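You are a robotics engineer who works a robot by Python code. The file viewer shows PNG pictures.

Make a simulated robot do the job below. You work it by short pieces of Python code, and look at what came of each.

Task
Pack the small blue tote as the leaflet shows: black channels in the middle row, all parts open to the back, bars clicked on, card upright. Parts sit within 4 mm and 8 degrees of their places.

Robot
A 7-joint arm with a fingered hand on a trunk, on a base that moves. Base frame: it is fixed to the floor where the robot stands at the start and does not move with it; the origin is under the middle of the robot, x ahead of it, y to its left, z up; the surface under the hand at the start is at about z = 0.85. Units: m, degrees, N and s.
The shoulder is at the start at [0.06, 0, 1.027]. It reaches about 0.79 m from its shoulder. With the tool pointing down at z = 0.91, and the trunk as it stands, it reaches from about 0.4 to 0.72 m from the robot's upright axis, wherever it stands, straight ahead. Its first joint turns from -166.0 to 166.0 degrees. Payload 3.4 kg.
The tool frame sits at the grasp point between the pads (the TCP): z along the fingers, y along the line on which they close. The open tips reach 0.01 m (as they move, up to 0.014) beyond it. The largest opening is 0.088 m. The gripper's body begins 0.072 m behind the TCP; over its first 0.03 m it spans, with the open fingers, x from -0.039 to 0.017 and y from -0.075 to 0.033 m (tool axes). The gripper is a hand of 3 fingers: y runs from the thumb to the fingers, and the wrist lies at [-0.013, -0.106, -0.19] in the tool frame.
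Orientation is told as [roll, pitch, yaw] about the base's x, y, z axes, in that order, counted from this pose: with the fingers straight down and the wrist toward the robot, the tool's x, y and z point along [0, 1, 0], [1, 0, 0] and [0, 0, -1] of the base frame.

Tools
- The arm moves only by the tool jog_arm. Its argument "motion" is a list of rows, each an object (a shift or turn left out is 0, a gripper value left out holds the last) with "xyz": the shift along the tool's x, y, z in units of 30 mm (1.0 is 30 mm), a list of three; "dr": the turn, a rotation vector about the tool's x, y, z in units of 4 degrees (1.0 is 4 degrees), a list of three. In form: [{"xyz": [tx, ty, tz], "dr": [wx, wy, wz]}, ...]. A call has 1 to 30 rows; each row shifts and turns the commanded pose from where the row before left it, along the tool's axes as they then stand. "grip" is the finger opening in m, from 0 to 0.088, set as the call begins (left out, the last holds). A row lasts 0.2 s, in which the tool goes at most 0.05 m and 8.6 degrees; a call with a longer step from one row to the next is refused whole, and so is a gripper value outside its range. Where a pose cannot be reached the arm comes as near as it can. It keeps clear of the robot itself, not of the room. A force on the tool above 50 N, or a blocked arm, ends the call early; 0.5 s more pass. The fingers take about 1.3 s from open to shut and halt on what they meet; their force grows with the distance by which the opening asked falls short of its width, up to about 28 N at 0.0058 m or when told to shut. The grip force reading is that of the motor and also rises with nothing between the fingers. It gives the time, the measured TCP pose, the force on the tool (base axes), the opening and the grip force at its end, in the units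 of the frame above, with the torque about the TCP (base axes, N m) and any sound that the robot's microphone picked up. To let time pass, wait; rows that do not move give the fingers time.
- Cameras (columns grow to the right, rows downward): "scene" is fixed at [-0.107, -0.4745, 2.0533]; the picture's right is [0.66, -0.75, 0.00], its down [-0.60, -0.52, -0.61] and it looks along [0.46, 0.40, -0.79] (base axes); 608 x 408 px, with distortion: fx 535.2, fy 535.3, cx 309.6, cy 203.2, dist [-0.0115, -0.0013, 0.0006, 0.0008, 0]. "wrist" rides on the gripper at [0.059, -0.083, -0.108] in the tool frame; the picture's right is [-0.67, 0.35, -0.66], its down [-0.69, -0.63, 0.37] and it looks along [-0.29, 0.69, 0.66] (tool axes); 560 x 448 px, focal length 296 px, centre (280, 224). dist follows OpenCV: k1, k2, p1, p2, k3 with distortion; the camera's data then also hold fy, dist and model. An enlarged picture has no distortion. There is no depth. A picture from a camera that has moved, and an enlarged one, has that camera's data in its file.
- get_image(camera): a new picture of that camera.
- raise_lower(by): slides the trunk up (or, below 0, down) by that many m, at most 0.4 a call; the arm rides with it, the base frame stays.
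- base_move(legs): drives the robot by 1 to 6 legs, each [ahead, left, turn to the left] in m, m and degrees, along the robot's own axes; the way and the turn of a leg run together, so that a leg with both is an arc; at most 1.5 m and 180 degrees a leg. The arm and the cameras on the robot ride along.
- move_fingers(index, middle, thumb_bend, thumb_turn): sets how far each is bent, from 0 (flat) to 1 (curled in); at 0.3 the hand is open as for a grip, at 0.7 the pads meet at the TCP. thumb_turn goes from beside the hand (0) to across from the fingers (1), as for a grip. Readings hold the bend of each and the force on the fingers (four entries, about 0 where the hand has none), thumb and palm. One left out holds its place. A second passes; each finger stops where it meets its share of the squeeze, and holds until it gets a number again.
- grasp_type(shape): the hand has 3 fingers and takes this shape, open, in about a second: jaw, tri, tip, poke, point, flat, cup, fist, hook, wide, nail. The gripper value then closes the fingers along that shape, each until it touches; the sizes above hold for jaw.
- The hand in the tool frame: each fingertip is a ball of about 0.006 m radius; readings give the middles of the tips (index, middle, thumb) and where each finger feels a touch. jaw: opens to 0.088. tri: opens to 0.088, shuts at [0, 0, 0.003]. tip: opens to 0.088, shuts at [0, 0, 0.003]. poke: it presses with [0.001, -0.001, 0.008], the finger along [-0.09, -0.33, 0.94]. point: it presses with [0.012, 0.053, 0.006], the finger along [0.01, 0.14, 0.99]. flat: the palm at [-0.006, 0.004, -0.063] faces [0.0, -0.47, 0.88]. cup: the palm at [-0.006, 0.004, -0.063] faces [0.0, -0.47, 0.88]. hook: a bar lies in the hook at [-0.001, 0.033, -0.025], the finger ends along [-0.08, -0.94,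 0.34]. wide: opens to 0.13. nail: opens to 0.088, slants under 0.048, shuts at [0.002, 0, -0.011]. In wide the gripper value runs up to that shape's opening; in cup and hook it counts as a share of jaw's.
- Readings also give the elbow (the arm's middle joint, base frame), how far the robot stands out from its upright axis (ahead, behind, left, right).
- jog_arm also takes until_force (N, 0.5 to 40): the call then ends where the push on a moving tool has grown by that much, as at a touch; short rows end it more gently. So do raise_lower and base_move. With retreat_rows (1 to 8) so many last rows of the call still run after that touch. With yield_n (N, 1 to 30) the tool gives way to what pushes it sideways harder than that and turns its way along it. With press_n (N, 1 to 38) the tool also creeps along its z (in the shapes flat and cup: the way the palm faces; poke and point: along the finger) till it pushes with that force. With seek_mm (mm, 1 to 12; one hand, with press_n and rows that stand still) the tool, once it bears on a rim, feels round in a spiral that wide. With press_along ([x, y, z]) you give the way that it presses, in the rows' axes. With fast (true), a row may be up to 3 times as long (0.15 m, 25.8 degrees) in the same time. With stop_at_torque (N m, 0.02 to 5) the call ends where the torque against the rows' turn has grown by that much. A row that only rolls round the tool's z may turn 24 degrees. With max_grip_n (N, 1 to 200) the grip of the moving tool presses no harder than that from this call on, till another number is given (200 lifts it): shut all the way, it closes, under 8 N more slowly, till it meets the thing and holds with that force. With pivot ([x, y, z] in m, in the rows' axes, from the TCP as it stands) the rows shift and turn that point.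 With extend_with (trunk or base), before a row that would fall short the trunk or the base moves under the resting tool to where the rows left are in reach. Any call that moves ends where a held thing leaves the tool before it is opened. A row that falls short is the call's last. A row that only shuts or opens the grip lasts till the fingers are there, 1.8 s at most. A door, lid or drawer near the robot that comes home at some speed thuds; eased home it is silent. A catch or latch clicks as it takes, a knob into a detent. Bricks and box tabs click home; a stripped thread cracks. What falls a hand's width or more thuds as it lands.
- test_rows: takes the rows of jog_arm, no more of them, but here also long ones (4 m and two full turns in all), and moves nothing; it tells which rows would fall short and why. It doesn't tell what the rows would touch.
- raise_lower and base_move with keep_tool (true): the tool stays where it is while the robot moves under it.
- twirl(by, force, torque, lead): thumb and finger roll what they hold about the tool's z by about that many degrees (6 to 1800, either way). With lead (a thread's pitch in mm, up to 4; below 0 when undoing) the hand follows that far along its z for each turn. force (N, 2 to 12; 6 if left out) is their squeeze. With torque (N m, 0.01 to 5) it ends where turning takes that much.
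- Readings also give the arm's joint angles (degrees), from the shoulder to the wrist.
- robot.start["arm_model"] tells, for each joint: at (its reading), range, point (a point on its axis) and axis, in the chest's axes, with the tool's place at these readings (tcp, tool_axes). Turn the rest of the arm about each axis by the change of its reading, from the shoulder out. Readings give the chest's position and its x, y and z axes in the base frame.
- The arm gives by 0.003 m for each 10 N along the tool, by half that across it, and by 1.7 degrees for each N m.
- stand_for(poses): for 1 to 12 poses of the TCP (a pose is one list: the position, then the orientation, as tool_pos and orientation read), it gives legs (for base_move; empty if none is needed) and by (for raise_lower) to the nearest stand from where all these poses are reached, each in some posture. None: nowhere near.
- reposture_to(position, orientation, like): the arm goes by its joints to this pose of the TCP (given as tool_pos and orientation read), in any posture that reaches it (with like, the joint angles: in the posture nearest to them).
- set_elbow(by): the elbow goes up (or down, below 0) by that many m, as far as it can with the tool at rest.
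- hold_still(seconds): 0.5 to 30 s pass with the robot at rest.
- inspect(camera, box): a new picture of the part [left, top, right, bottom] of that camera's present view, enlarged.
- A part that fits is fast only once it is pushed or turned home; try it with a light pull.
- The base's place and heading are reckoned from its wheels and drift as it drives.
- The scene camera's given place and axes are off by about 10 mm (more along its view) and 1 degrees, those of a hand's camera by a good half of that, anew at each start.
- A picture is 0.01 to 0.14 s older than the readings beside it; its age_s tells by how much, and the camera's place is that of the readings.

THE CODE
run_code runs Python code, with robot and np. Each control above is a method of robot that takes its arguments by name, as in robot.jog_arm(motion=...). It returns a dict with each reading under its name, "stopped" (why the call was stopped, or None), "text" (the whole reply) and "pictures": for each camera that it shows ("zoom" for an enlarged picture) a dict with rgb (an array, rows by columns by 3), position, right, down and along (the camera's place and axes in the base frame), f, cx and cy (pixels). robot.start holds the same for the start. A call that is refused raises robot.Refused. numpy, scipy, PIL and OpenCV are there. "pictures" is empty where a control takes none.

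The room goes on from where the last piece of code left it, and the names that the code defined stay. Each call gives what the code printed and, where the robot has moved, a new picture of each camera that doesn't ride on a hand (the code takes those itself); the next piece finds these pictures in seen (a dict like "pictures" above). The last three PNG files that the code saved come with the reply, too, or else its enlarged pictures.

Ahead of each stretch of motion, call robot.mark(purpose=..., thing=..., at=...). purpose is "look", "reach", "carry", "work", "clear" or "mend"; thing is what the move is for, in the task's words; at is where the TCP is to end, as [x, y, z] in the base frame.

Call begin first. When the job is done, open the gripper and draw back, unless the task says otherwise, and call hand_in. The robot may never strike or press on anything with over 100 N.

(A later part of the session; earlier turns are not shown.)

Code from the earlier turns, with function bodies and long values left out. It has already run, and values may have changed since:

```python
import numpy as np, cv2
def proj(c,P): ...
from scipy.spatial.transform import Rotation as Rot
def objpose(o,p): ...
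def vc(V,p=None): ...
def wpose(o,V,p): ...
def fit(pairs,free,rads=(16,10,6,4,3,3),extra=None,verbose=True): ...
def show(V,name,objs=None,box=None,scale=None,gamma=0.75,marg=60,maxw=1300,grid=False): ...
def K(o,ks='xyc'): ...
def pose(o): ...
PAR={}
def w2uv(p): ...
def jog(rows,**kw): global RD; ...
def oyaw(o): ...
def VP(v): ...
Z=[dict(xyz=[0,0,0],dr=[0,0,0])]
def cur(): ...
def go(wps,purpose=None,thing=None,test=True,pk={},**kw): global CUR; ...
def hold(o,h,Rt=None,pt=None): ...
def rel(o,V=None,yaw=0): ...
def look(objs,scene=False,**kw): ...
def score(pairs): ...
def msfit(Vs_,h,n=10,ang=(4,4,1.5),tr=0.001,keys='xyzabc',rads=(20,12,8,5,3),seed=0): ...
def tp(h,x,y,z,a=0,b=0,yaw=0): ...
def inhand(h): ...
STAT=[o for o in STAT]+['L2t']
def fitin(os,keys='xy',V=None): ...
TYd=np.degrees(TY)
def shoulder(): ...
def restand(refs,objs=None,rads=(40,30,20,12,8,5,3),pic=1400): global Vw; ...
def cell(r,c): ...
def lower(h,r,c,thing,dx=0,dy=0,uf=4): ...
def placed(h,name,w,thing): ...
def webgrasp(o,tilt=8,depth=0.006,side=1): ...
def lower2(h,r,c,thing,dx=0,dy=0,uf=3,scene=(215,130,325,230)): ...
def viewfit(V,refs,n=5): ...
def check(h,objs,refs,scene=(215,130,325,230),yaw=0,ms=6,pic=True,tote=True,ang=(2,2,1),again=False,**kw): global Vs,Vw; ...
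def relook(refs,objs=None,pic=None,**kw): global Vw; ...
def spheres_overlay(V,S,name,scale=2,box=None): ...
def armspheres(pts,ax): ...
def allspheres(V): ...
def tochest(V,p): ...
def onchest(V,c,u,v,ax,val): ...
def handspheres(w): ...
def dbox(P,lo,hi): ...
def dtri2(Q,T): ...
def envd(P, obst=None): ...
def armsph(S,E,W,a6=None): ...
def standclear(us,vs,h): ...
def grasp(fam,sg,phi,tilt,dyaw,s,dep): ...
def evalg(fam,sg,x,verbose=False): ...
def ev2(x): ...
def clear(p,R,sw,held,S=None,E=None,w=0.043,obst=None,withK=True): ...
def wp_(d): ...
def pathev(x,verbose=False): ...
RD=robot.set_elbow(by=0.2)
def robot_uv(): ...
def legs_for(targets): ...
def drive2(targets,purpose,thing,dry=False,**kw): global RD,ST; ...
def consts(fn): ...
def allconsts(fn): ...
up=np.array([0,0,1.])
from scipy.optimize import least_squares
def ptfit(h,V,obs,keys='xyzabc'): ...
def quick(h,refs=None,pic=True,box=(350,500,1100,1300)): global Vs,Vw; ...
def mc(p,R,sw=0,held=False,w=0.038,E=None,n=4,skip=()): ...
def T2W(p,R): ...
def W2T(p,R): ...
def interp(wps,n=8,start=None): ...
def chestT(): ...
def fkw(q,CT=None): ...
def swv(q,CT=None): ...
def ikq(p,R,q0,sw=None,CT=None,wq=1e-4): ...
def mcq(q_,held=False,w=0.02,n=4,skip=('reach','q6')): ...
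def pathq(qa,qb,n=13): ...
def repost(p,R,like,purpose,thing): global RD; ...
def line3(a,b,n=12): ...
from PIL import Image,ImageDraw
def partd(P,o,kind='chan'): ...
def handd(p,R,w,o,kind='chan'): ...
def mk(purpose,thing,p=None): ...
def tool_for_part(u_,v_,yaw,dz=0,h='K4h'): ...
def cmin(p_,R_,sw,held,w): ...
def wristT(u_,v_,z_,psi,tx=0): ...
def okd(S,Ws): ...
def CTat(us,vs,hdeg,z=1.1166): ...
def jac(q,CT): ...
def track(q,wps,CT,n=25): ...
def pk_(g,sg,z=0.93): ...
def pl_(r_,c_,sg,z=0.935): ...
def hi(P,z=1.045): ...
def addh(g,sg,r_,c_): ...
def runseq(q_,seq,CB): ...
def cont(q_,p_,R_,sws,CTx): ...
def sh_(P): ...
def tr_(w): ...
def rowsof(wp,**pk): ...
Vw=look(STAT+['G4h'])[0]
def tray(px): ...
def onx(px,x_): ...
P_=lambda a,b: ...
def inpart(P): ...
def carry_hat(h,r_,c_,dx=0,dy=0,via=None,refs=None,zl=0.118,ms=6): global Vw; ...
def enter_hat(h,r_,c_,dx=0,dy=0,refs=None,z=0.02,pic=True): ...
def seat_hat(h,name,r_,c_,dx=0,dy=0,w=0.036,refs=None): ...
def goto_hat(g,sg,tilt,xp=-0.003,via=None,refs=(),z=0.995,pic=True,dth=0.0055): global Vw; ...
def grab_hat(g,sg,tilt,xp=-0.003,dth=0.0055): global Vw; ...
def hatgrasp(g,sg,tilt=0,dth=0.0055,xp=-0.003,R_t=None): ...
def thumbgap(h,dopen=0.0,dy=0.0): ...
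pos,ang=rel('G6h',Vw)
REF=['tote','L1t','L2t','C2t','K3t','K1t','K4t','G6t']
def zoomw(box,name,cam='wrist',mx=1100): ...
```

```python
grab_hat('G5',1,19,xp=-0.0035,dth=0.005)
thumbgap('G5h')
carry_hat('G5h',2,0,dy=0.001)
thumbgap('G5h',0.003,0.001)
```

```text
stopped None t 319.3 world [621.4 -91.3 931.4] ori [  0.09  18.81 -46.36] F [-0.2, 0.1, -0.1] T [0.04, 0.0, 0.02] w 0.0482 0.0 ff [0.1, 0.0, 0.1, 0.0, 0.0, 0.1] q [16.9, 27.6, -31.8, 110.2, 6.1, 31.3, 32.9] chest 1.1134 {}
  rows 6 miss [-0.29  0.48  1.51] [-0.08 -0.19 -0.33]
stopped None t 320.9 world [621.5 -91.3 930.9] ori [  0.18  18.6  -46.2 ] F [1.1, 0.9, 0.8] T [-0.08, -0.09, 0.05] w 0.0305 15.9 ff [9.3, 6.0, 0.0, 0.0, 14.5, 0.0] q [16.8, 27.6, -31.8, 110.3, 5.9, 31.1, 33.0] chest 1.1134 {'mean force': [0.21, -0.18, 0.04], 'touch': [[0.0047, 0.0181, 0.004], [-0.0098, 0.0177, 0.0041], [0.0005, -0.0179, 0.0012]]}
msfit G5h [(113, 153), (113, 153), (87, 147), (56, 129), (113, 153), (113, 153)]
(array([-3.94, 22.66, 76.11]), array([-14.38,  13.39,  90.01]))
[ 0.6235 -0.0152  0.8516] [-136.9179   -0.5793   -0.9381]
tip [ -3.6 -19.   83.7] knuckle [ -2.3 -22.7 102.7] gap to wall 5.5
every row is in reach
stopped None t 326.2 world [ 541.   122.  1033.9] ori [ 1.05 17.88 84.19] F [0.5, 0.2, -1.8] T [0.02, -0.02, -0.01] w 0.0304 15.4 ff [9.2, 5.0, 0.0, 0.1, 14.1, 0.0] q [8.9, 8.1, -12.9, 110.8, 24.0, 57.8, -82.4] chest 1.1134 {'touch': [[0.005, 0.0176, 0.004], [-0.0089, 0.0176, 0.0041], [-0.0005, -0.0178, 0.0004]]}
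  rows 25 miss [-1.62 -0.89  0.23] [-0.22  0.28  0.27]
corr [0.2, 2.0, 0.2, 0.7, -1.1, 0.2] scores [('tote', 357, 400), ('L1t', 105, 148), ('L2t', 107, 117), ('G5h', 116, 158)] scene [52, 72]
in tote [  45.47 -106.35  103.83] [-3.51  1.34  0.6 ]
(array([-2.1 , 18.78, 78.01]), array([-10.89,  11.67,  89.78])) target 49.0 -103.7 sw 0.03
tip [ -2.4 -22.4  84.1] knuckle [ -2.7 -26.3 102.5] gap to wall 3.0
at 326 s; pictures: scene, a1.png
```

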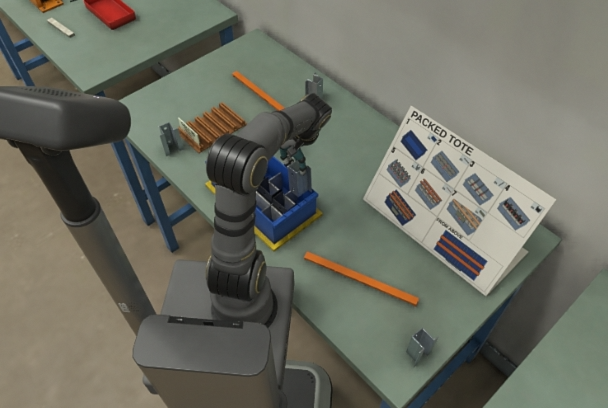

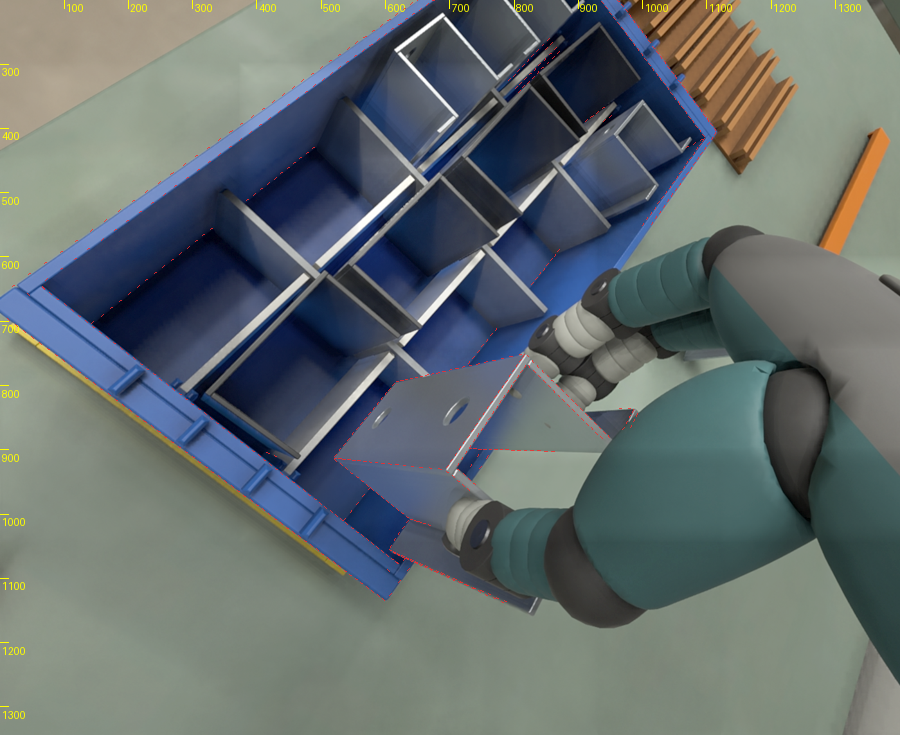

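```python
enter_hat('G5h',2,0,dy=0.0008,pic=False)
pos,ang=rel('G5h',Vw)
if RD['stopped'] is None and pos[2]<23 and seat_hat('G5h','G5t',2,0,dy=0.0008,w=0.037):
    relook(REF,pic=None); fitin(['G5t'],'xyc')
show(Vw,'a1.png',box=(200,400,1300,1344),maxw=900)
```

```text
stopped None t 330.6 world [542.7 121.  951.2] ori [-0.19 14.42 83.28] F [0.6, 0.2, -2.2] T [0.03, -0.01, 0.0] w 0.0303 16.4 ff [8.5, 5.8, 0.1, 0.0, 14.2, 0.1] q [12.6, 16.2, -11.2, 118.4, 36.4, 44.0, -97.5] chest 1.1134 {'touch': [[0.0054, 0.0183, 0.0034], [-0.0087, 0.0163, 0.0043], [0.0, -0.0181, 0.0008]]}
  rows 20 miss [ 0.01 -1.42  0.77] [-0.05  0.27  0.03]
corr [-0.5, 1.8, 0.3, -0.5, 0.3, -0.9] scores [('tote', 271, 362), ('L1t', 128, 180), ('L2t', 108, 117), ('G5h', 73, 129)] scene [18, 24]
in tote [  49.58 -102.6    21.08] [ 0.21 -0.66 -0.04]
(array([-3.63, 18.85, 77.99]), array([-11.87,  11.19,  89.89])) target 49.0 -103.7
stopped stopped in row 6: the force on the tool changed by as much as was asked; the commanded pose now lies on the row's line, as far along as the tool got t 332.5 world [543.1 121.8 934.6] ori [ 0.5  14.46 83.33] F [-0.3, -0.4, -0.5] T [-0.01, 0.0, 0.02] w 0.03 16.3 ff [7.9, 5.3, 0.0, 0.0, 13.3, 0.1] q [13.4, 19.1, -10.4, 118.0, 38.3, 42.7, -99.5] chest 1.1133 {'touch': [[0.0046, 0.017, 0.0043], [-0.0094, 0.0185, 0.0039], [-0.0005, -0.0191, 0.0003]], 'stopped in row 6': "the force on the tool changed by as much as was asked; the commanded pose now lies on the row's line, as far along as the tool got"}
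  rows 6 miss [ 0.55 -1.08  2.22] [ 0.19 -0.03 -0.11]
corr [0.0, 1.8, 0.6, -0.8, -0.6, 0.5] scores [('tote', 208, 284), ('L1t', 133, 182), ('L2t', 105, 112), ('G5h', 74, 121)] scene [12, 16]
in tote [  49.58 -102.71    5.18] [-0.25  0.17  2.17]
stopped None t 333.4 world [544.1 122.  935. ] ori [ 0.54 14.45 83.43] F [-0.1, -0.3, 0.6] T [0.01, 0.0, 0.03] w 0.036 0.1 ff [0.1, 0.0, 0.0, 0.0, 0.2, 0.1] q [13.3, 19.2, -10.4, 117.9, 38.3, 42.7, -99.5] chest 1.1134 {'mean force': [-0.5, -0.56, -0.14]}
corr [-0.7, 2.2, 0.1, -0.6, -1.4, -0.8] [('tote', 209, 283), ('L1t', 136, 183), ('L2t', 108, 115), ('C2t', 24, 86), ('K3t', 102, 199), ('K1t', 49, 105), ('K4t', 57, 139), ('G6t', 93, 122)]
G5t [  49.9  -102.21    5.3 ] [ 0.   -0.    2.05]
at 333 s; pictures: scene, a1.png
```

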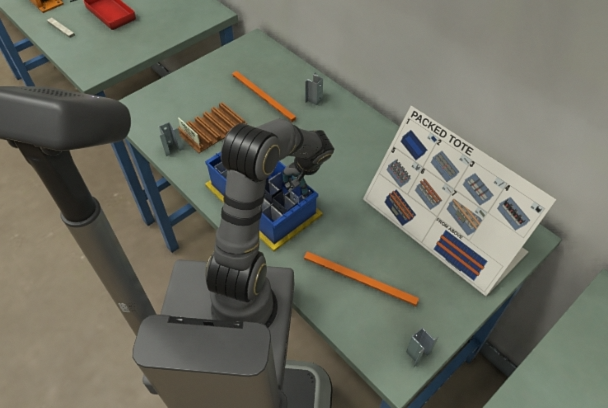

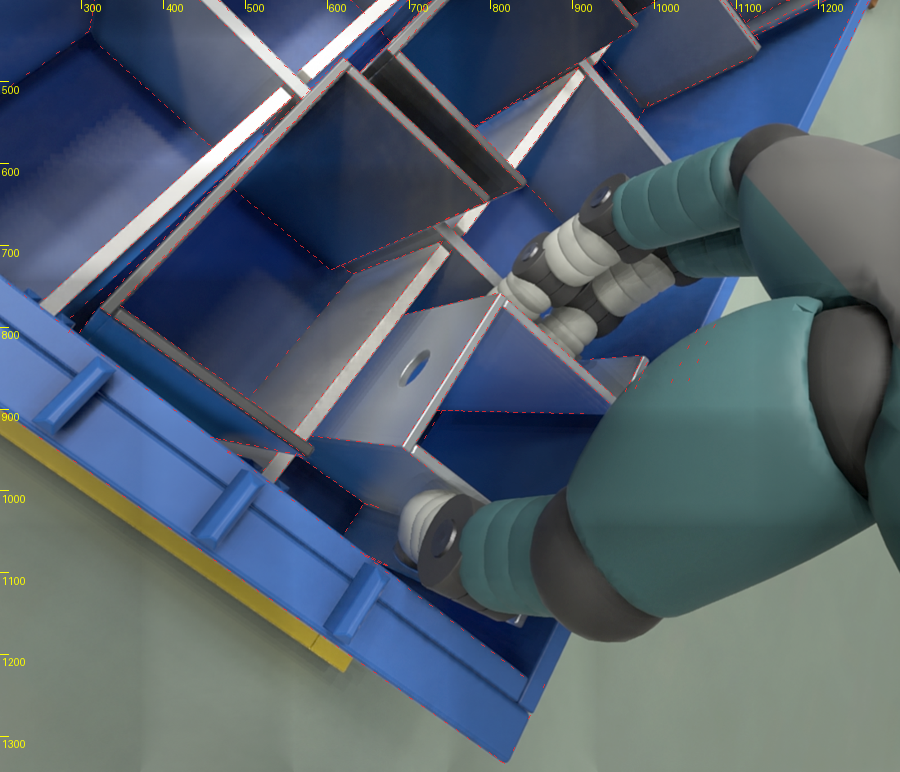

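```python
REF=['tote','L1t','L2t','C2t','K3t','K1t','K4t','G6t','G5t']
goto_hat('G8',1,19,xp=-0.0035,dth=0.005)
```

```text
every row is in reach
stopped None t 337.7 world [ 415.5 -356.8  968.7] ori [  0.13  19.05 -10.99] F [0.2, -0.1, 0.1] T [0.04, -0.04, -0.04] w 0.0372 0.1 ff [0.1, 0.1, 0.0, 0.0, 0.0, 0.0] q [60.8, 27.3, -45.6, 107.2, 45.3, 51.4, -83.9] chest 1.113 {}
  rows 20 miss [ 2.51 -4.38 -1.2 ] [0.13 0.03 0.13]
[ 410.21 -355.44    0.      0.      0.   -101.16] [ 410.88 -357.06    0.      0.      0.   -101.31] (np.float64(113.30659315874149), 142) sw 0.34
at 338 s; pictures: scene, a1.png
```

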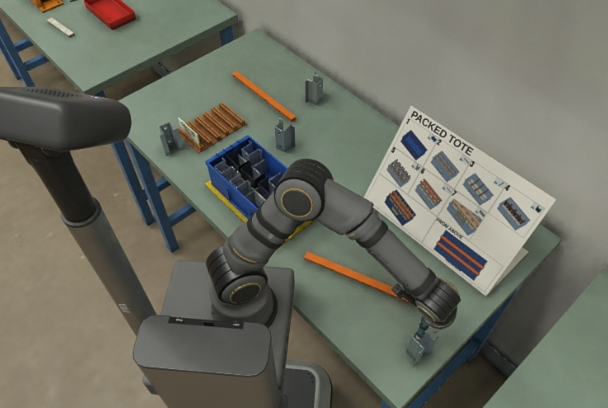

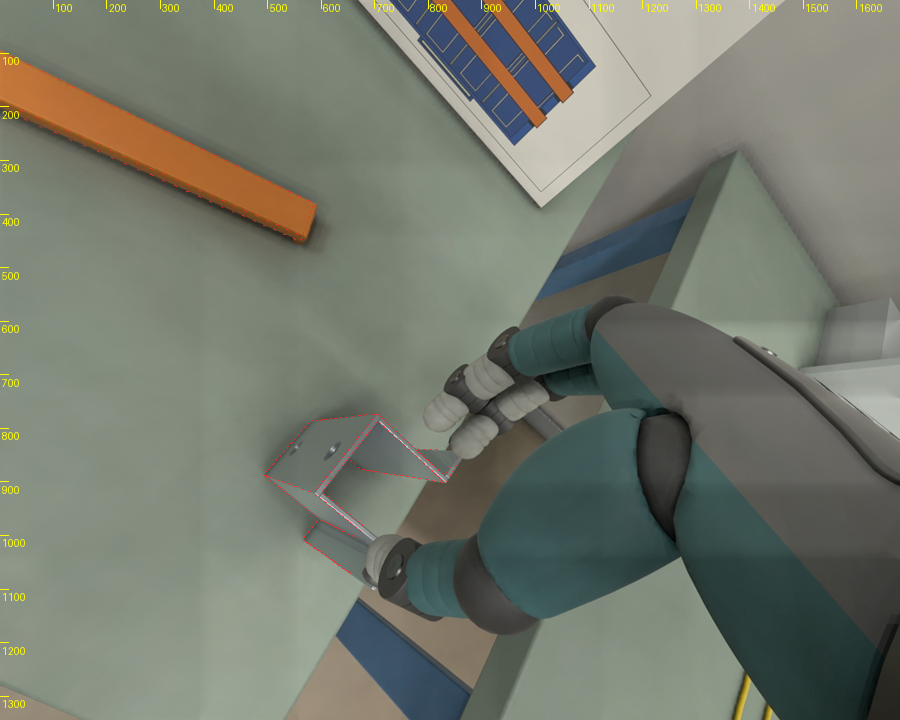

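```python
def grab_hat(g,sg,tilt,xp=-0.003,dth=0.0055):
    global Vw
    pg,Rg=hatgrasp(g,sg,tilt,xp=xp,dth=dth)
    go([(pg+0.028*up,Rg),(pg,Rg)],'reach','grey bracket',pk=dict(v=0.006,w=2,acc=0.005,rnd=0.004,vend=0.003),grip=0.05,until_force=4)
    assert RD['stopped'] is None
    jog(Z,grip=0.0,max_grip_n=16)
    hold(g,g+'h'); STAT.remove(g)
    Vw=look(STAT+[g+'h'])[0]
    msfit([Vw],g+'h',n=6,ang=(3,2,2),tr=0.002,quiet=False); print(inhand(g+'h'))
    R_,t_=wpose(g+'h',Vw,PAR); print(w2uv(t_),Rot.from_matrix(R_).as_euler('ZYX',degrees=True))
    show(Vw,'a2.png',objs=[g+'h'],box=(350,500,1250,1250),maxw=600,gamma=0.6)
grab_hat('G8',1,19,xp=-0.0035,dth=0.005)
thumbgap('G8h')
carry_hat('G8h',0,0,dx=0.0008,dy=0.001)
thumbgap('G8h',0.003,0.001)
```

```text
stopped None t 339.8 world [ 412.7 -352.   930. ] ori [  0.19  18.9  -11.37] F [-0.7, 0.0, -0.1] T [0.01, -0.02, -0.01] w 0.0478 0.0 ff [0.0, 0.0, 0.0, 0.0, 0.0, 0.0] q [63.8, 30.9, -41.7, 109.9, 50.9, 46.4, -89.1] chest 1.113 {}
  rows 8 miss [-0.98  2.05  0.08] [ 0.16 -0.13 -0.12]
stopped None t 341.2 world [ 413.2 -352.1  929.6] ori [  0.1   18.82 -11.35] F [0.9, -0.1, -0.6] T [0.01, -0.08, 0.02] w 0.031 16.5 ff [9.1, 5.6, 0.0, 0.0, 14.0, 0.1] q [63.9, 30.8, -41.7, 110.0, 51.0, 46.4, -89.3] chest 1.113 {'mean force': [0.32, -0.16, 0.27], 'touch': [[0.005, 0.0178, 0.0038], [-0.01, 0.0181, 0.0047], [-0.0002, -0.0171, 0.0011]]}
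msfit G8h [(114, 147), (114, 147), (89, 147), (75, 137), (114, 147), (114, 147)]
(array([-4.37, 22.51, 75.89]), array([-14.02,  13.45,  89.24]))
[ 0.4499 -0.3026  0.8505] [-101.3245   -0.2669   -1.3168]
tip [ -3.6 -20.3  84.4] knuckle [ -3.7 -23.7 102.6] gap to wall 4.4
every row is in reach
stopped None t 345.7 world [ 442.4  135.7 1030.1] ori [ 0.38 17.75 83.1 ] F [-0.2, 0.5, -1.4] T [0.02, 0.02, 0.0] w 0.0297 16.0 ff [8.3, 5.2, 0.0, 0.1, 13.4, 0.1] q [5.3, -11.3, -6.9, 132.3, 20.1, 51.1, -71.7] chest 1.1131 {'touch': [[0.0059, 0.0186, 0.0034], [-0.0089, 0.0182, 0.0041], [0.0, -0.0176, 0.0006]]}
  rows 20 miss [-2.77  0.84 -3.28] [-0.26  0.03  0.07]
corr [-0.2, 2.2, 0.8, 0.5, -1.0, 2.4] scores [('tote', 234, 258), ('L1t', 15, 26), ('L2t', 5, 6), ('G8h', 122, 159)] scene [42, 52]
in tote [ -54.57 -104.71  101.31] [-3.63  2.52  1.01]
(array([-1.22, 18.43, 77.45]), array([-9.42, 12.66, 88.31])) target -49.0 -103.7 sw -0.03
tip [ -3.6 -23.3  83.3] knuckle [ -5.5 -26.9 101.8] gap to wall 2.0
at 346 s; pictures: scene, a2.png, a1.png
```

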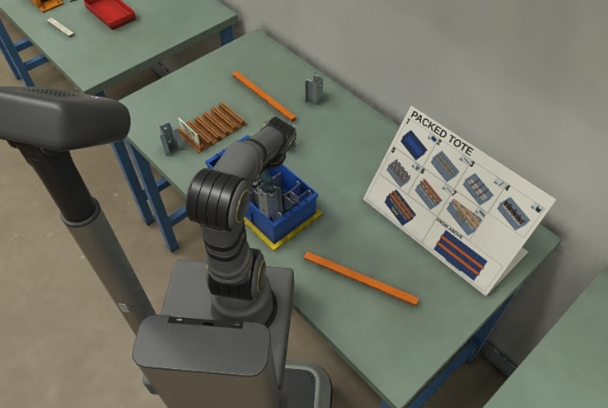

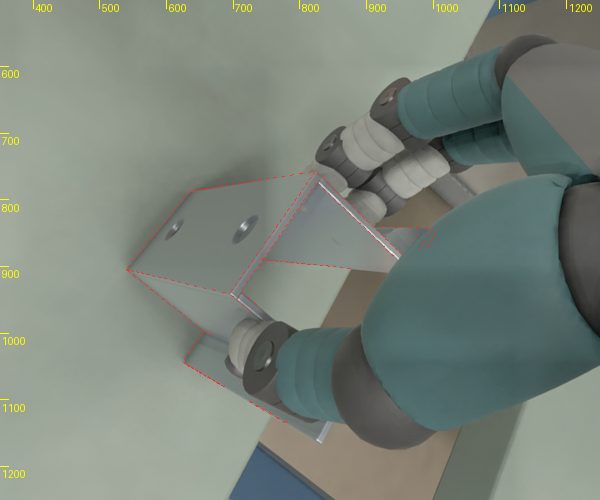

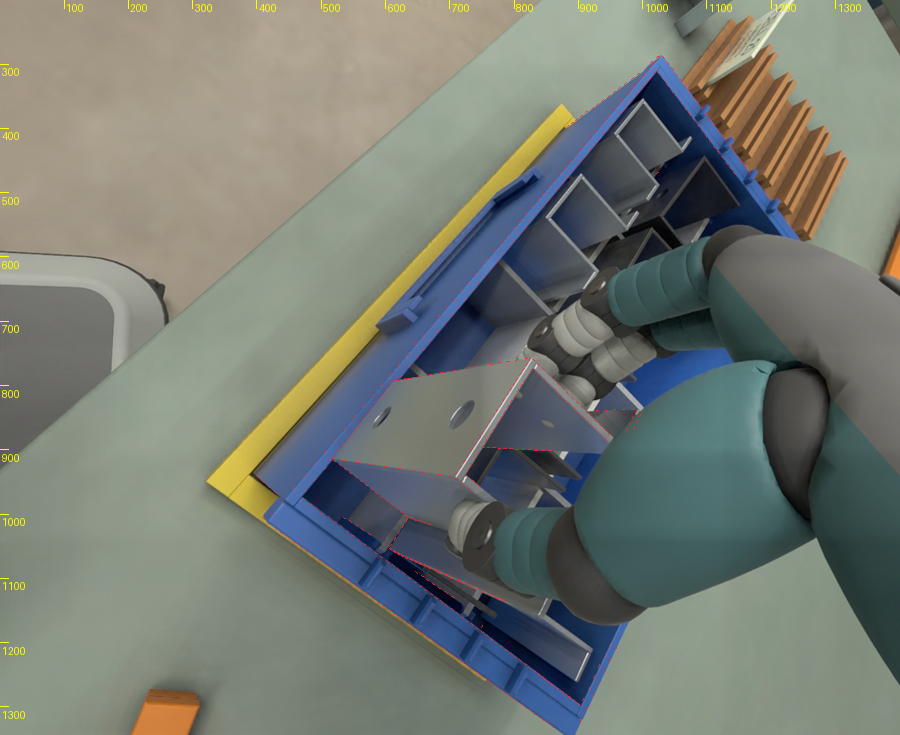

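```python
Vh1=Vw; Zh1=zoomw((180,140,300,250),'h1.png'); 
def corrcam(Zp,V):
    """zoom picture with the corrected camera pose of view V"""
    c=vc(V); return dict(Zp,position=c['position'],right0=c['right'])
x,y=cell(0,0)
go([tp('G8h',x+0.0008,y+0.001,0.104)],'carry','grey bracket',pk=dict(v=0.005,w=2,acc=0.003,rnd=0.001,vend=0.003))
check('G8h',STAT,REF,ms=3,ang=(1,1,1),pic=False)
enter_hat('G8h',0,0,dx=0.0008,dy=0.001,pic=False); Vh2=Vw
thumbgap('G8h',0.003,0.001)
show(Vw,'a1.png',objs=['tote','G8h'],box=(200,100,1300,1344),maxw=1100)
```

```text
stopped None t 346.8 world [ 445.3  134.2 1033.3] ori [-2.03 14.32 81.54] F [0.2, -0.7, -2.0] T [-0.02, 0.02, -0.04] w 0.0297 15.7 ff [8.3, 5.1, 0.1, 0.0, 13.4, 0.0] q [5.5, -14.3, -8.6, 135.0, 22.7, 48.4, -74.8] chest 1.1131 {'touch': [[0.0063, 0.0175, 0.0041], [-0.0095, 0.0185, 0.0036], [-0.0004, -0.0179, 0.0009]]}
  rows 4 miss [ 0.55 -0.37 -0.33] [-0.23  0.26 -0.03]
corr [-0.6, 1.7, 0.3, 1.7, -1.3, 0.1] scores [('tote', 235, 277), ('L1t', 37, 45), ('L2t', 4, 5), ('G8h', 126, 161)] scene [33, 41]
in tote [ -48.99 -101.71  103.98] [-0.21  0.37 -0.08]
stopped None t 350.8 world [446.3 132.9 950. ] ori [-2.8  14.04 81.35] F [-0.2, 1.1, -1.7] T [0.06, -0.01, 0.01] w 0.0289 15.5 ff [9.0, 5.5, 0.1, 0.0, 13.4, 0.0] q [3.1, -2.3, -12.0, 141.9, 36.4, 32.2, -92.2] chest 1.1131 {'touch': [[0.0046, 0.0172, 0.0039], [-0.0083, 0.0186, 0.0034], [0.0007, -0.0183, 0.0019]]}
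  rows 18 miss [ 1.49 -1.77  0.44] [-0.1  -0.31 -0.08]
corr [-0.7, 1.7, -0.2, 0.1, -0.3, 0.1] scores [('tote', 229, 271), ('L1t', 10, 14), ('L2t', 2, 13), ('G8h', 75, 105)] scene [8, 13]
in tote [ -45.78 -103.34   20.15] [-0.2  -1.49 -1.11]
(array([-2.01, 17.78, 77.72]), array([-9.9 , 11.88, 89.54])) target -49.0 -103.7
tip [ -2.9 -24.4  82.5] knuckle [ -4.1 -27.5 102. ] gap to wall 1.2
at 351 s; pictures: scene, h1.png, a1.png
```

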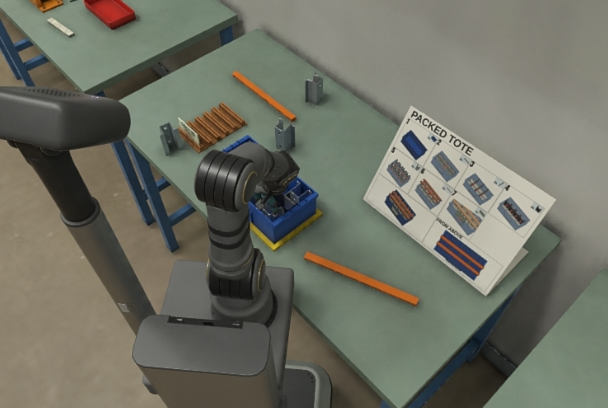

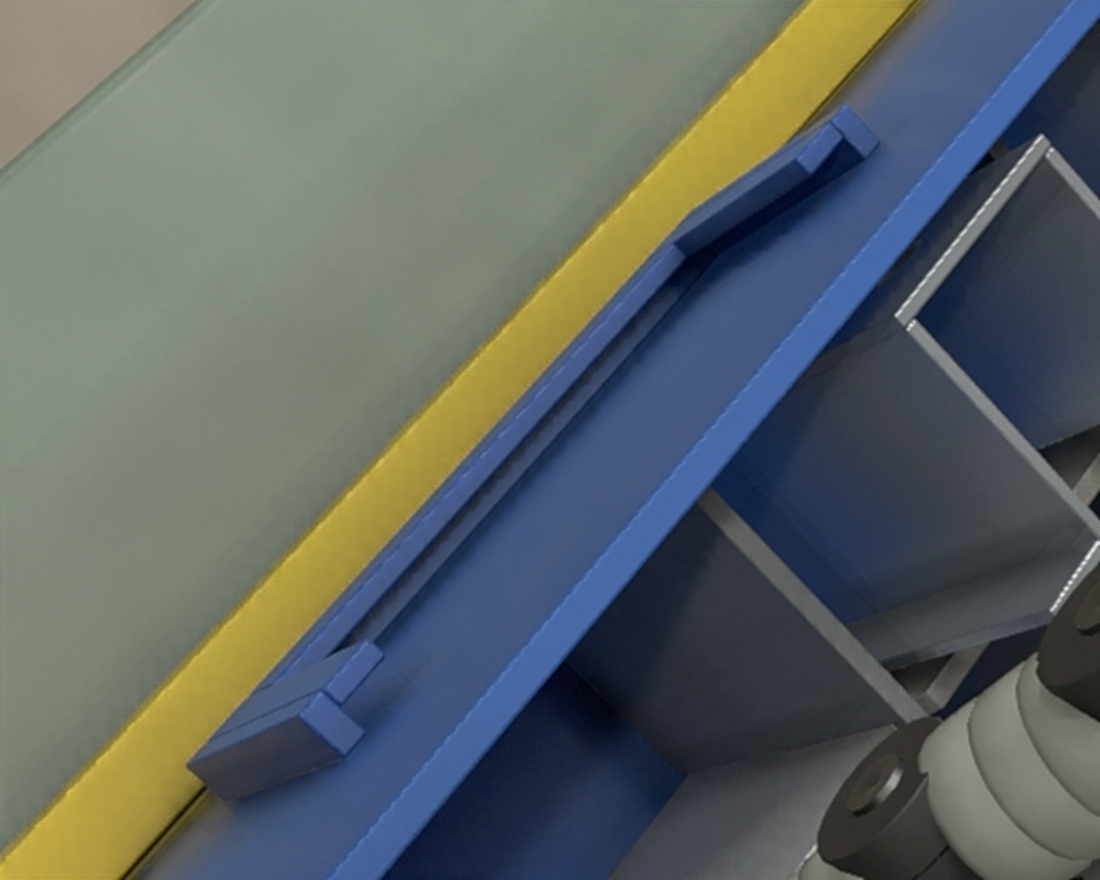

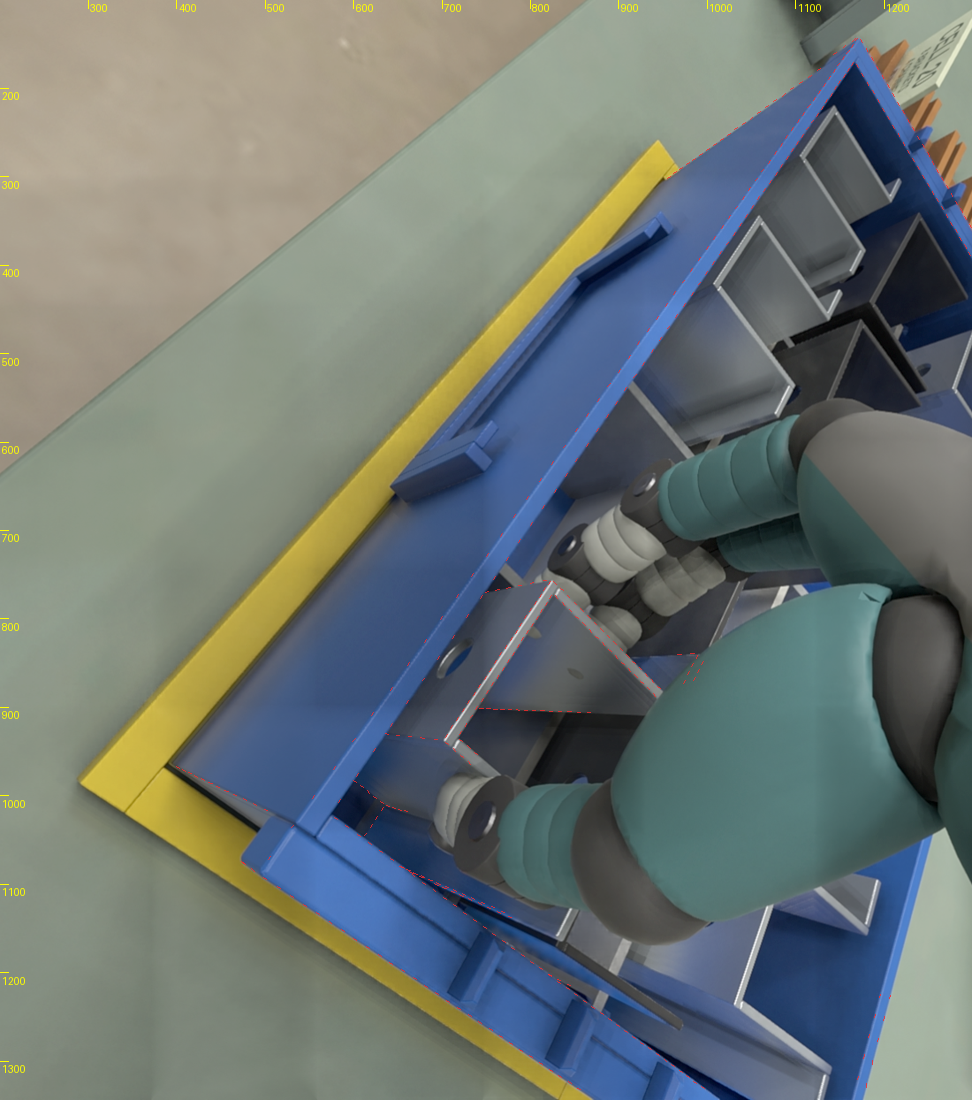

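```python
Zh2=zoomw((205,105,335,230),'h2.png')
if seat_hat('G8h','G8t',0,0,dx=0.0008,dy=0.001,w=0.036):
    relook(REF,pic=None); fitin(['G8t'],'xyc'); Vh3=Vw
    Zh3=zoomw((210,100,345,230),'h3.png')
show(Vw,'a1.png',box=(200,400,1300,1344),maxw=900)
```

```text
stopped stopped in row 6: the force on the tool changed by as much as was asked; the commanded pose now lies on the row's line, as far along as the tool got t 352.6 world [446.6 133.  934.8] ori [-1.26 13.87 82.86] F [0.4, 0.4, 0.5] T [0.02, -0.04, 0.03] w 0.0291 16.0 ff [8.8, 5.0, 0.0, 0.1, 14.0, 0.0] q [3.4, 1.9, -12.4, 141.2, 41.1, 32.2, -98.3] chest 1.113 {'touch': [[0.0051, 0.0163, 0.004], [-0.0091, 0.0172, 0.0047], [-0.0008, -0.0186, 0.001]], 'stopped in row 6': "the force on the tool changed by as much as was asked; the commanded pose now lies on the row's line, as far along as the tool got"}
  rows 6 miss [ 1.28 -1.88  2.93] [-0.01  0.02  0.03]
corr [-1.4, 2.4, -0.0, -0.2, 0.2, -0.3] scores [('tote', 241, 288), ('L1t', 2, 3), ('L2t', 6, 8), ('G8h', 71, 92)] scene [4, 6]
in tote [ -48.35 -103.86    5.57] [-0.91  0.1   0.53]
stopped None t 353.7 world [445.2 132.2 934.1] ori [-1.25 13.99 82.83] F [0.6, 0.1, 0.0] T [0.0, 0.04, -0.02] w 0.0351 0.0 ff [0.0, 0.0, 0.0, 0.0, 0.1, 0.0] q [3.5, 1.9, -12.4, 141.2, 41.1, 32.1, -98.4] chest 1.1131 {'mean force': [0.06, -0.43, -0.1]}
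corr [-0.0, 2.4, 0.6, 0.9, 0.1, -0.1] [('tote', 243, 279), ('L1t', 2, 3), ('L2t', 4, 6), ('C2t', 1, 4), ('K3t', 13, 32), ('K1t', 3, 5), ('K4t', 0, 0), ('G6t', 47, 58), ('G5t', 26, 48)]
G8t [ -47.99 -103.57    5.3 ] [-0.    0.    0.77]
at 354 s; pictures: scene, h2.png, h3.png, a1.png
```

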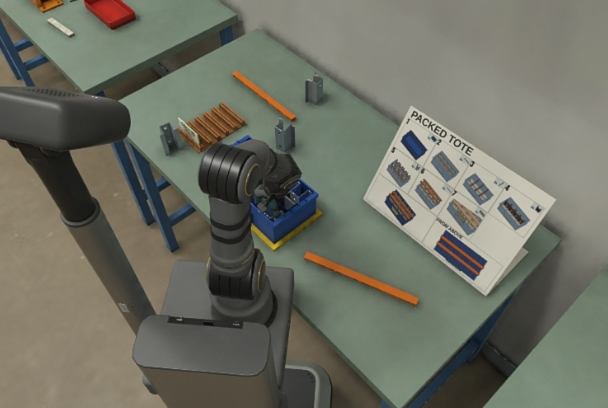

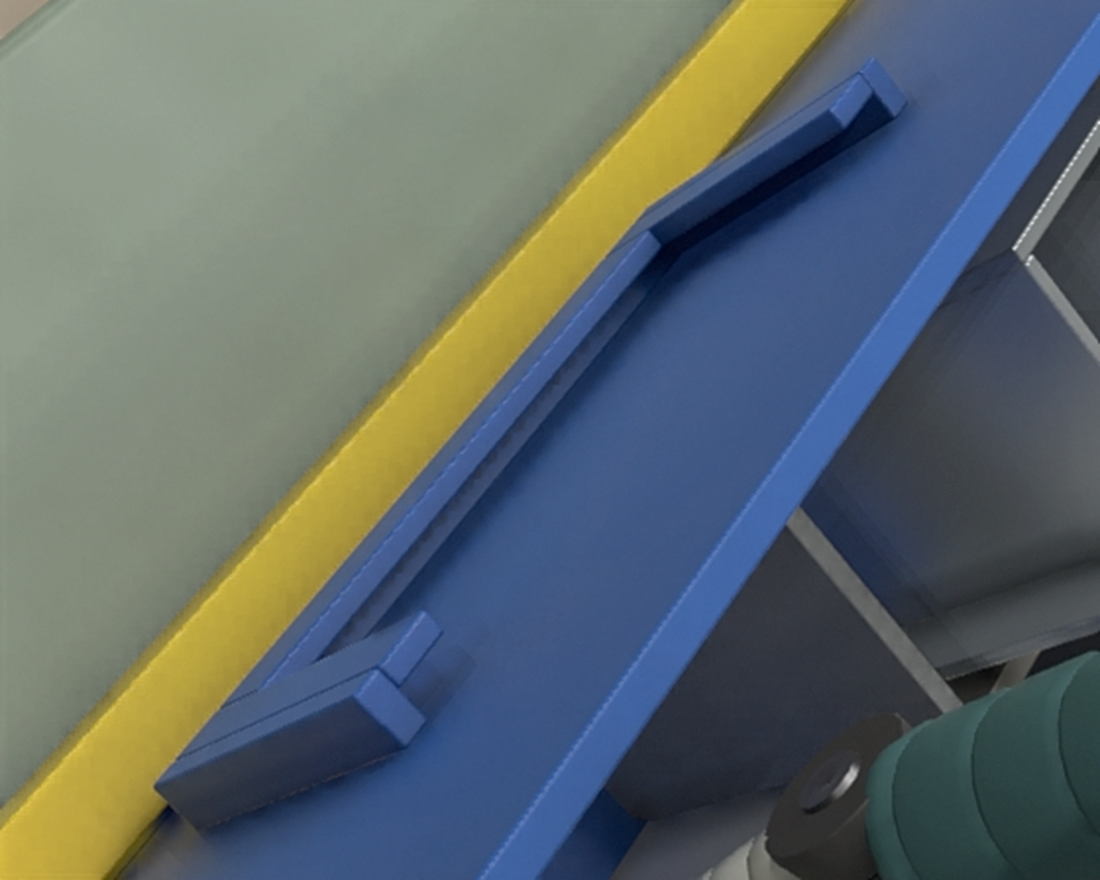

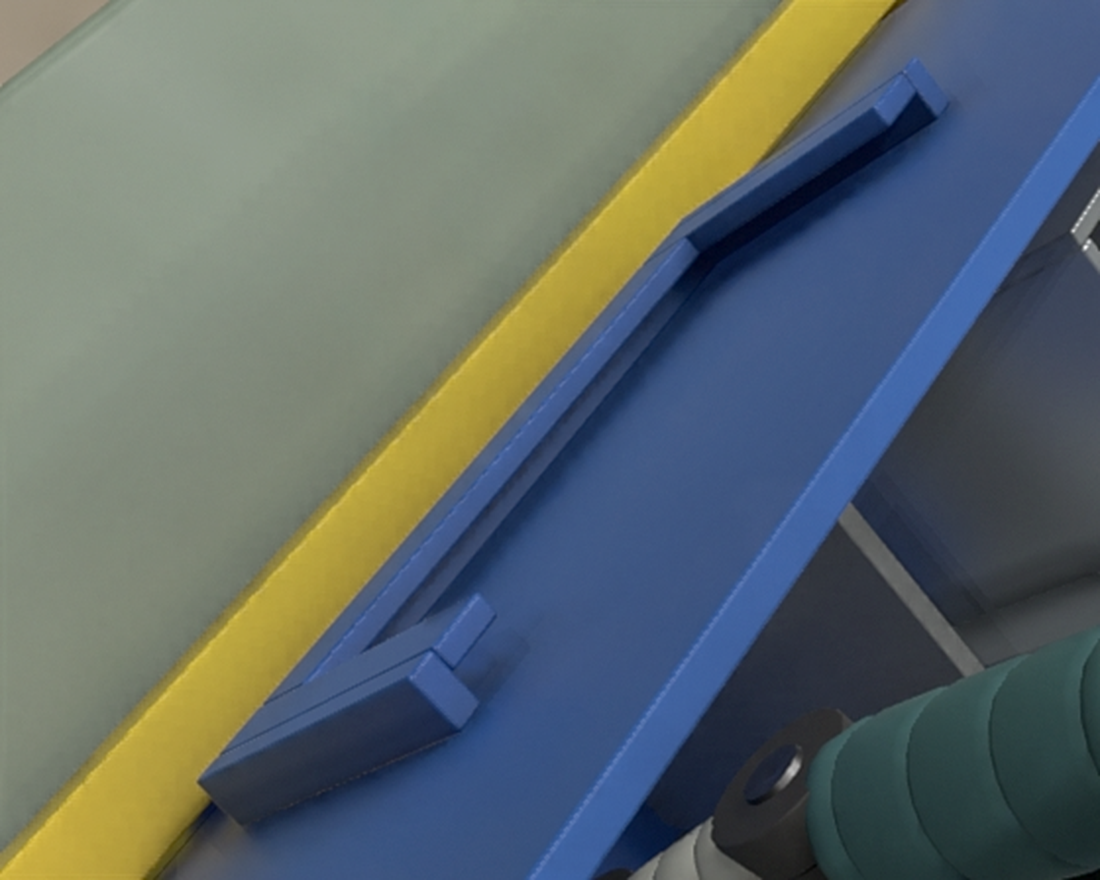

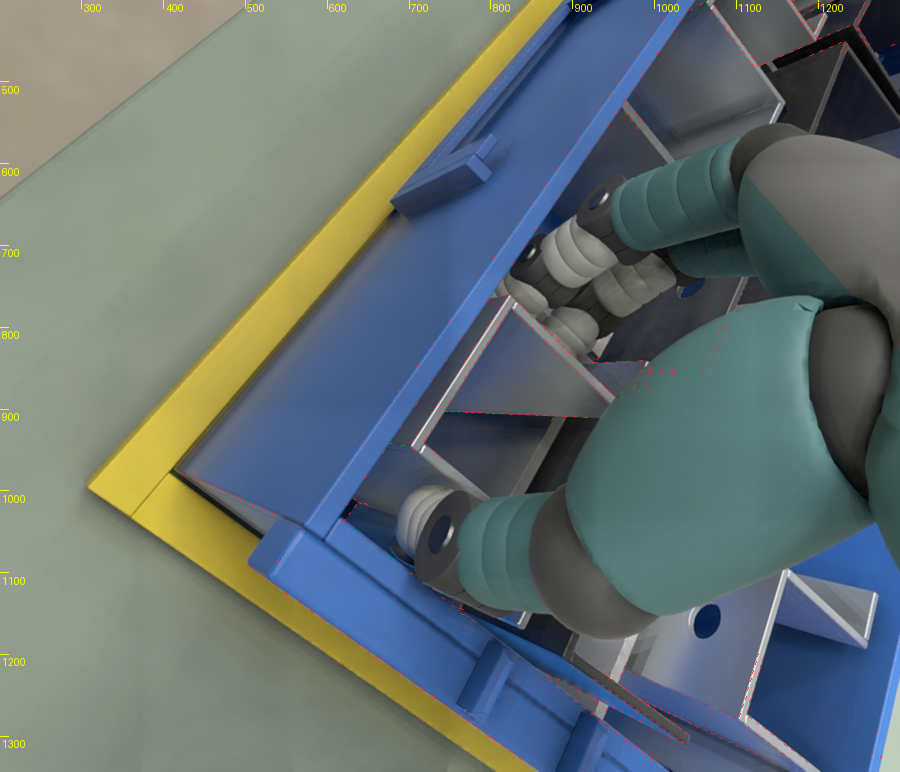

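```python
def z2m(Zp,V,a,b,disp=1100):
    c=vc(V); s=disp/max(Zp['rgb'].shape[:2]); return np.array([(((a+0.5)/s-0.5)-Zp['cx'])/Zp['f']*c['f']+c['cx'],(((b+0.5)/s-0.5)-Zp['cy'])/Zp['f']*c['f']+c['cy']])
names=['Rof','Rif','Rwi','Rwo','Rlf','Rlb','Rbof','Rbwo','Lof','Lwo','Lwi','Lif','Llf','Llb','Bf','Bb']
obsH=[(Zh3,Vh3,[(408,677),(432,650),(478,702),(459,730),(476,594),(495,617),(198,780),(248,828),(916,60),(949,103),(937,117),(904,72),(873,107),(888,127),(688,236),(700,252)]),
(Zh2,Vh2,[(354,696),(378,668),(426,720),(404,748),(423,611),(442,634),(155,786),(203,830),(873,58),(907,102),(895,118),(861,71),(830,110),(844,130),(648,230),(661,247)]),
(Zh1,Vh1,[(301,713),(320,690),(364,734),(345,757),(364,640),(383,657),(189,766),(226,801),(845,104),(879,145),(866,160),(832,119),(797,160),(810,177),(675,243),(688,257)])]
def hpts(p):
    x0,dx,yo,yi,yl,tl,zt,zb,zl,y0=p; xf=x0-dx
    return np.array([(xf,-yo,zt),(xf,-yi,zt),(x0,-yi,zt),(x0,-yo,zt),(xf,-yl,zt),(xf+tl,-yl,zt),(xf,-yo,zb),(x0,-yo,zb),(xf,yo,zt),(x0,yo,zt),(x0,yi,zt),(xf,yi,zt),(xf,yl,zt),(xf+tl,yl,zt),(xf,yl,zl),(xf+tl,yl,zl)])/1000+[0,y0/1000,0]
Rto,tto=objpose('tote',PAR)
def rs(p):
    P=hpts(p[:10])@Rto.T+tto; o=[]
    for i,(Zp,V,px) in enumerate(obsH):
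        o+=list((proj(vc(V),P)[:,:2]-np.array([z2m(Zp,V,*a) for a in px])-p[10+2*i:12+2*i]).ravel())
    return np.r_[o,p[10:]*0.5,(p[0]+75.85)*3]
s=least_squares(rs,np.r_[-75.85,7,55,51,43,3,65,20,28,0,np.zeros(6)])
print(dict(zip('x0 dx yo yi yl tl zt zb zl y0'.split(),s.x[:10].round(2))),s.x[10:].round(1),np.sqrt(np.mean(s.fun**2)))
HOLD=s.x[:10]
print(pose('card'),w2uv(objpose('card',PAR)[1]),oyaw('card')-TYd,PAR['dL'],PAR['dH'],PAR['dt'],pose('rack'))
```

```text
{'x0': np.float64(-76.06), 'dx': np.float64(6.65), 'yo': np.float64(55.03), 'yi': np.float64(51.47), 'yl': np.float64(43.53), 'tl': np.float64(2.72), 'zt': np.float64(64.49), 'zb': np.float64(21.55), 'zl': np.float64(30.2), 'y0': np.float64(0.97)} [-0.9 -0.2 -0.9 -0.8  0.2 -1.2] 0.5277870502745887
[534.8  557.27   6.     0.     0.03  -7.16] [0.4622 0.6188 0.8562] -0.09843939195918328 0.0992588469401593 0.05794802554072204 0.0029700849111972036 [611.92 547.72   0.     0.     0.    -6.93]
at 354 s; pictures: none, as the robot has not moved
```

```python
pa,Ra=cur()
go([(pa+0.075*up,Ra)],'clear','grey bracket',pk=dict(v=0.025,acc=0.006,vend=0.005))
AXC=np.array([0.23-0.0606,0.37])
drive2([(AXC,0.0)],'reach','grey bracket',dry=True)
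drive2([((0.135,0.10),0.3),(AXC,0.0)],'reach','grey bracket',dry=True)
```

```text
stopped None t 355.7 world [ 446.4  132.9 1010.8] ori [-1.24 14.   82.88] F [0.0, -0.4, 0.5] T [0.02, 0.01, 0.01] w 0.0358 0.1 ff [0.1, 0.0, 0.0, 0.0, 0.1, 0.1] q [4.3, -11.0, -10.8, 136.8, 25.6, 45.2, -80.2] chest 1.1131 {}
  rows 8 miss [ 1.2  -1.78  1.09] [-0.06  0.01  0.05]
[[0.1545, 0.3745, -42.35]] [94, 83, 73, 64, 60, 61, 60, 58, 53, 46]
tool ends at [0.5092 0.3502 1.0097]
[[0.0404, 0.123, -25.16], [0.0746, 0.2628, -17.19]] [103, 101, 98, 96, 93, 91, 88, 86, 83, 81, 75, 69, 64, 60, 60, 58, 56, 53, 50, 46]
tool ends at [0.5092 0.3502 1.0097]
at 356 s; pictures: scene
```

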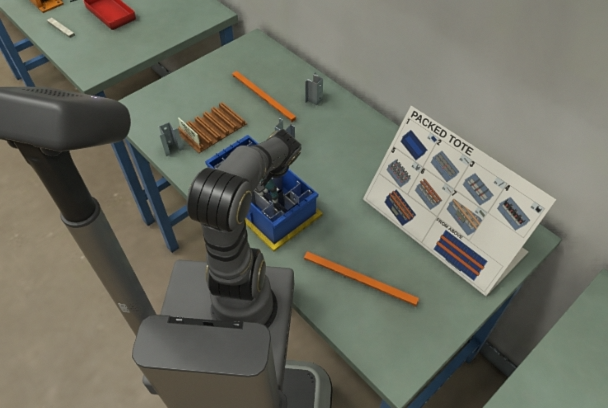

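```python
relook(['tote','L1t','L2t','C1t','C2t','C3t'])
fitin(['G8t','G6t','G7t'],'xyc')
drive2([(AXC,0.0)],'reach','grey bracket')
restand(['tote','L1t','L2t','G1','rack','card','G3','G2','BA'],pic=1100)
print(robot_uv(),shoulder())
```

```text
corr [-1.6, 1.5, -0.4, 1.1, -1.1, -0.3] [('tote', 270, 303), ('L1t', 37, 42), ('L2t', 10, 13), ('C1t', 1, 1), ('C2t', 14, 39), ('C3t', 16, 18)]
G8t [ -47.97 -103.58    5.3 ] [-0.    0.    0.68]
G6t [-48.28  34.18   5.3 ] [-0.    0.    0.33]
G7t [-48.32 102.62   5.3 ] [ 0.   -0.    0.05]
[[0.1545, 0.3745, -42.35]] [94, 83, 73, 64, 60, 61, 60, 58, 53, 46]
tool ends at [0.5087 0.3502 1.0104]
stopped None t 358.5 world [ 549.7  297.3 1010.8] ori [-1.23 13.82 41.56] F [-0.2, 0.1, 0.7] T [0.03, 0.02, 0.01] w 0.0358 0.0 ff [0.0, 0.0, 0.0, 0.0, 0.0, 0.0] q [4.3, -11.1, -10.9, 136.8, 25.8, 45.2, -80.4] chest 1.113 {}
shoulder [0.2297 0.3791 1.1131] 1.009126565309983
stand [1.22, -0.72, np.float64(0.03), 0.75] view corr [-0.01, 0.02, 0.28, 0.27, -0.45, -0.13] [('tote', 186, 223), ('L1t', 88, 108), ('L2t', 81, 97), ('G1', 15, 23), ('rack', 0, 0), ('card', 23, 24), ('G3', 3, 5), ('G2', 0, 0), ('BA', 100, 103)]
(array([0.1679, 0.3799]), np.float64(0.012741249688333008)) [0.2285 0.3807 1.1131]
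at 358 s; pictures: scene, a1.png
```

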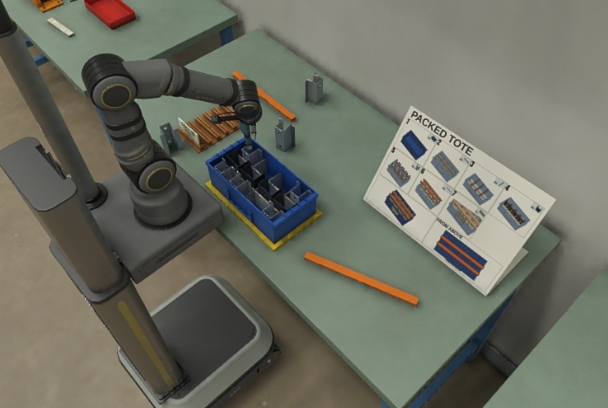

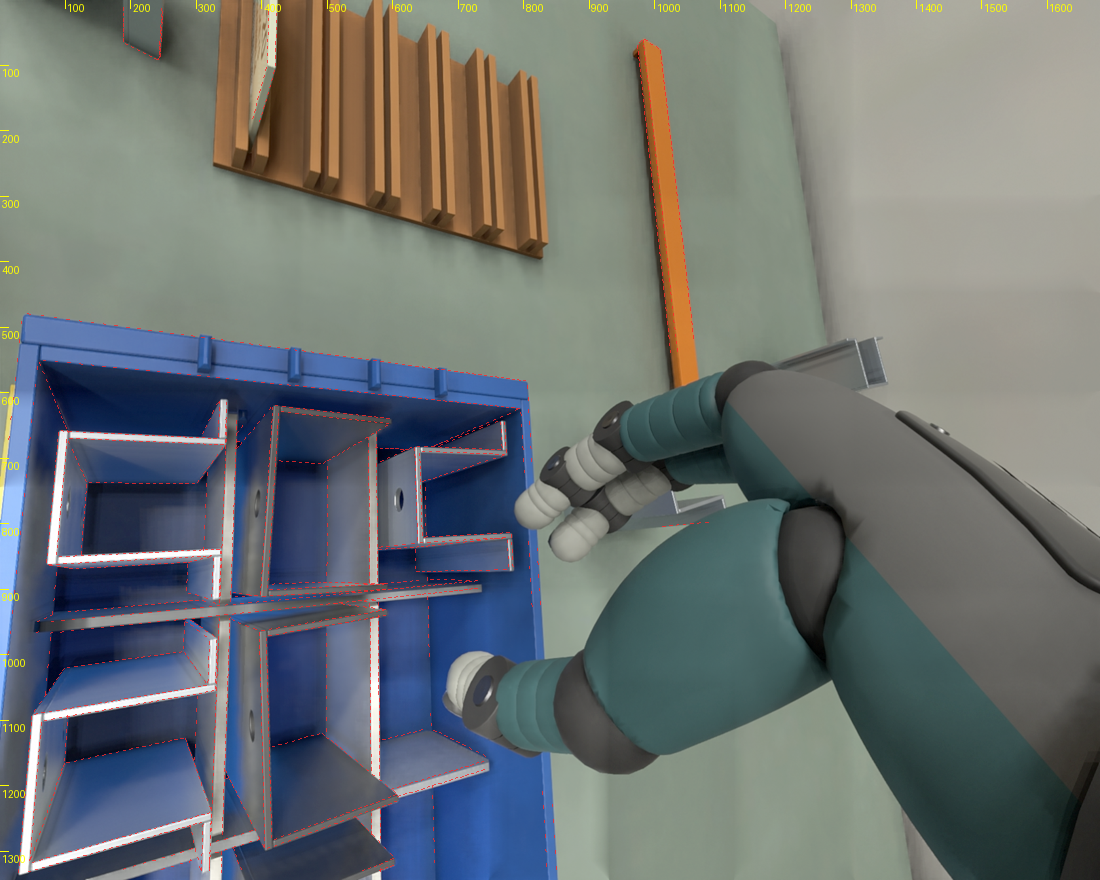

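```python
fitin(['G4t','K2t','K1t','G7t','G6t'],'xyc')
def goto_hat(g,sg,tilt,xp=-0.003,via=None,z=0.995,pic=True,dth=0.0055,lift=True):
    global Vw
    pa,Ra=cur(); pg,Rg=hatgrasp(g,sg,tilt,xp=xp,dth=dth)
    w_=([(pa+0.03*up,Ra),(np.r_[pa[:2],z],Ra)] if lift else [])+(via or [])+[(np.r_[pg[:2],z],Rg),(pg+0.04*up,Rg)]
    t=tr_(w_+[(pg,Rg)]); print(t); assert 'every row' in t
    go(w_,'reach','grey bracket',pk=dict(v=0.04,w=7.5,acc=0.012,rnd=0.025,vend=0.004))
    Vw=look(STAT)[0]; old=pose(g).copy()
    fit([(Vw,g)],K(g),rads=(20,14,8,5,3,3),verbose=False); print(old,pose(g),score([(Vw,g)]),'sw %.2f'%swv(np.array(RD['joint angles'])))
    if pic: show(Vw,'a1.png',box=(0,0,1680,1344),maxw=900)
pg,Rg=hatgrasp('G3',1,2,xp=-0.0035,dth=0.008)
print(tr_([(pg+0.04*up,Rg),(pg,Rg),(pg+0.12*up,Rg),hi(pl_(0,1,1)),pl_(0,1,1),hi(pl_(0,1,1),0.995),hi(pk_('G1',1),0.995),pk_('G1',1),hi(pk_('G1',1)),hi(pl_(2,1,1)),pl_(2,1,1)]))
goto_hat('G3',1,2,xp=-0.0035,dth=0.008,lift=False)
```

```text
G4t [ 48.68 103.39   5.3 ] [ 0.   -0.    0.38]
K2t [  1.06 101.63   5.3 ] [ 0.   -0.   -2.27]
K1t [ 1.22 35.69  5.3 ] [-0.    0.    2.71]
G7t [-48.32 102.83   5.3 ] [ 0.   -0.   -0.02]
G6t [-48.28  34.18   5.3 ] [-0.    0.    0.48]
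would fall short: row 7, 8, 9, 10 (row 7: joint 4 at its end (1 is at the shoulder); short by 0.293 m and 79.0 degrees; another posture of the arm reaches the last pose; with extend_with the robot loo
every row is in reach
stopped None t 361.2 world [700.2 321.4 973.1] ori [ 0.21  1.98 94.5 ] F [0.3, -1.3, -0.1] T [0.03, 0.04, 0.01] w 0.0357 0.0 ff [0.0, 0.0, 0.0, 0.1, 0.1, 0.1] q [5.5, 36.5, -5.1, 85.7, 36.7, 75.9, -125.9] chest 1.113 {}
  rows 12 miss [ 1.04 -0.67 -0.75] [ 0.01  0.21 -0.08]
[702.73 321.04   0.     0.     0.     4.57] [704.07 318.93   0.     0.     0.     4.42] (np.float64(139.08421330603542), 168) sw 0.05
at 361 s; pictures: scene, a1.png
```

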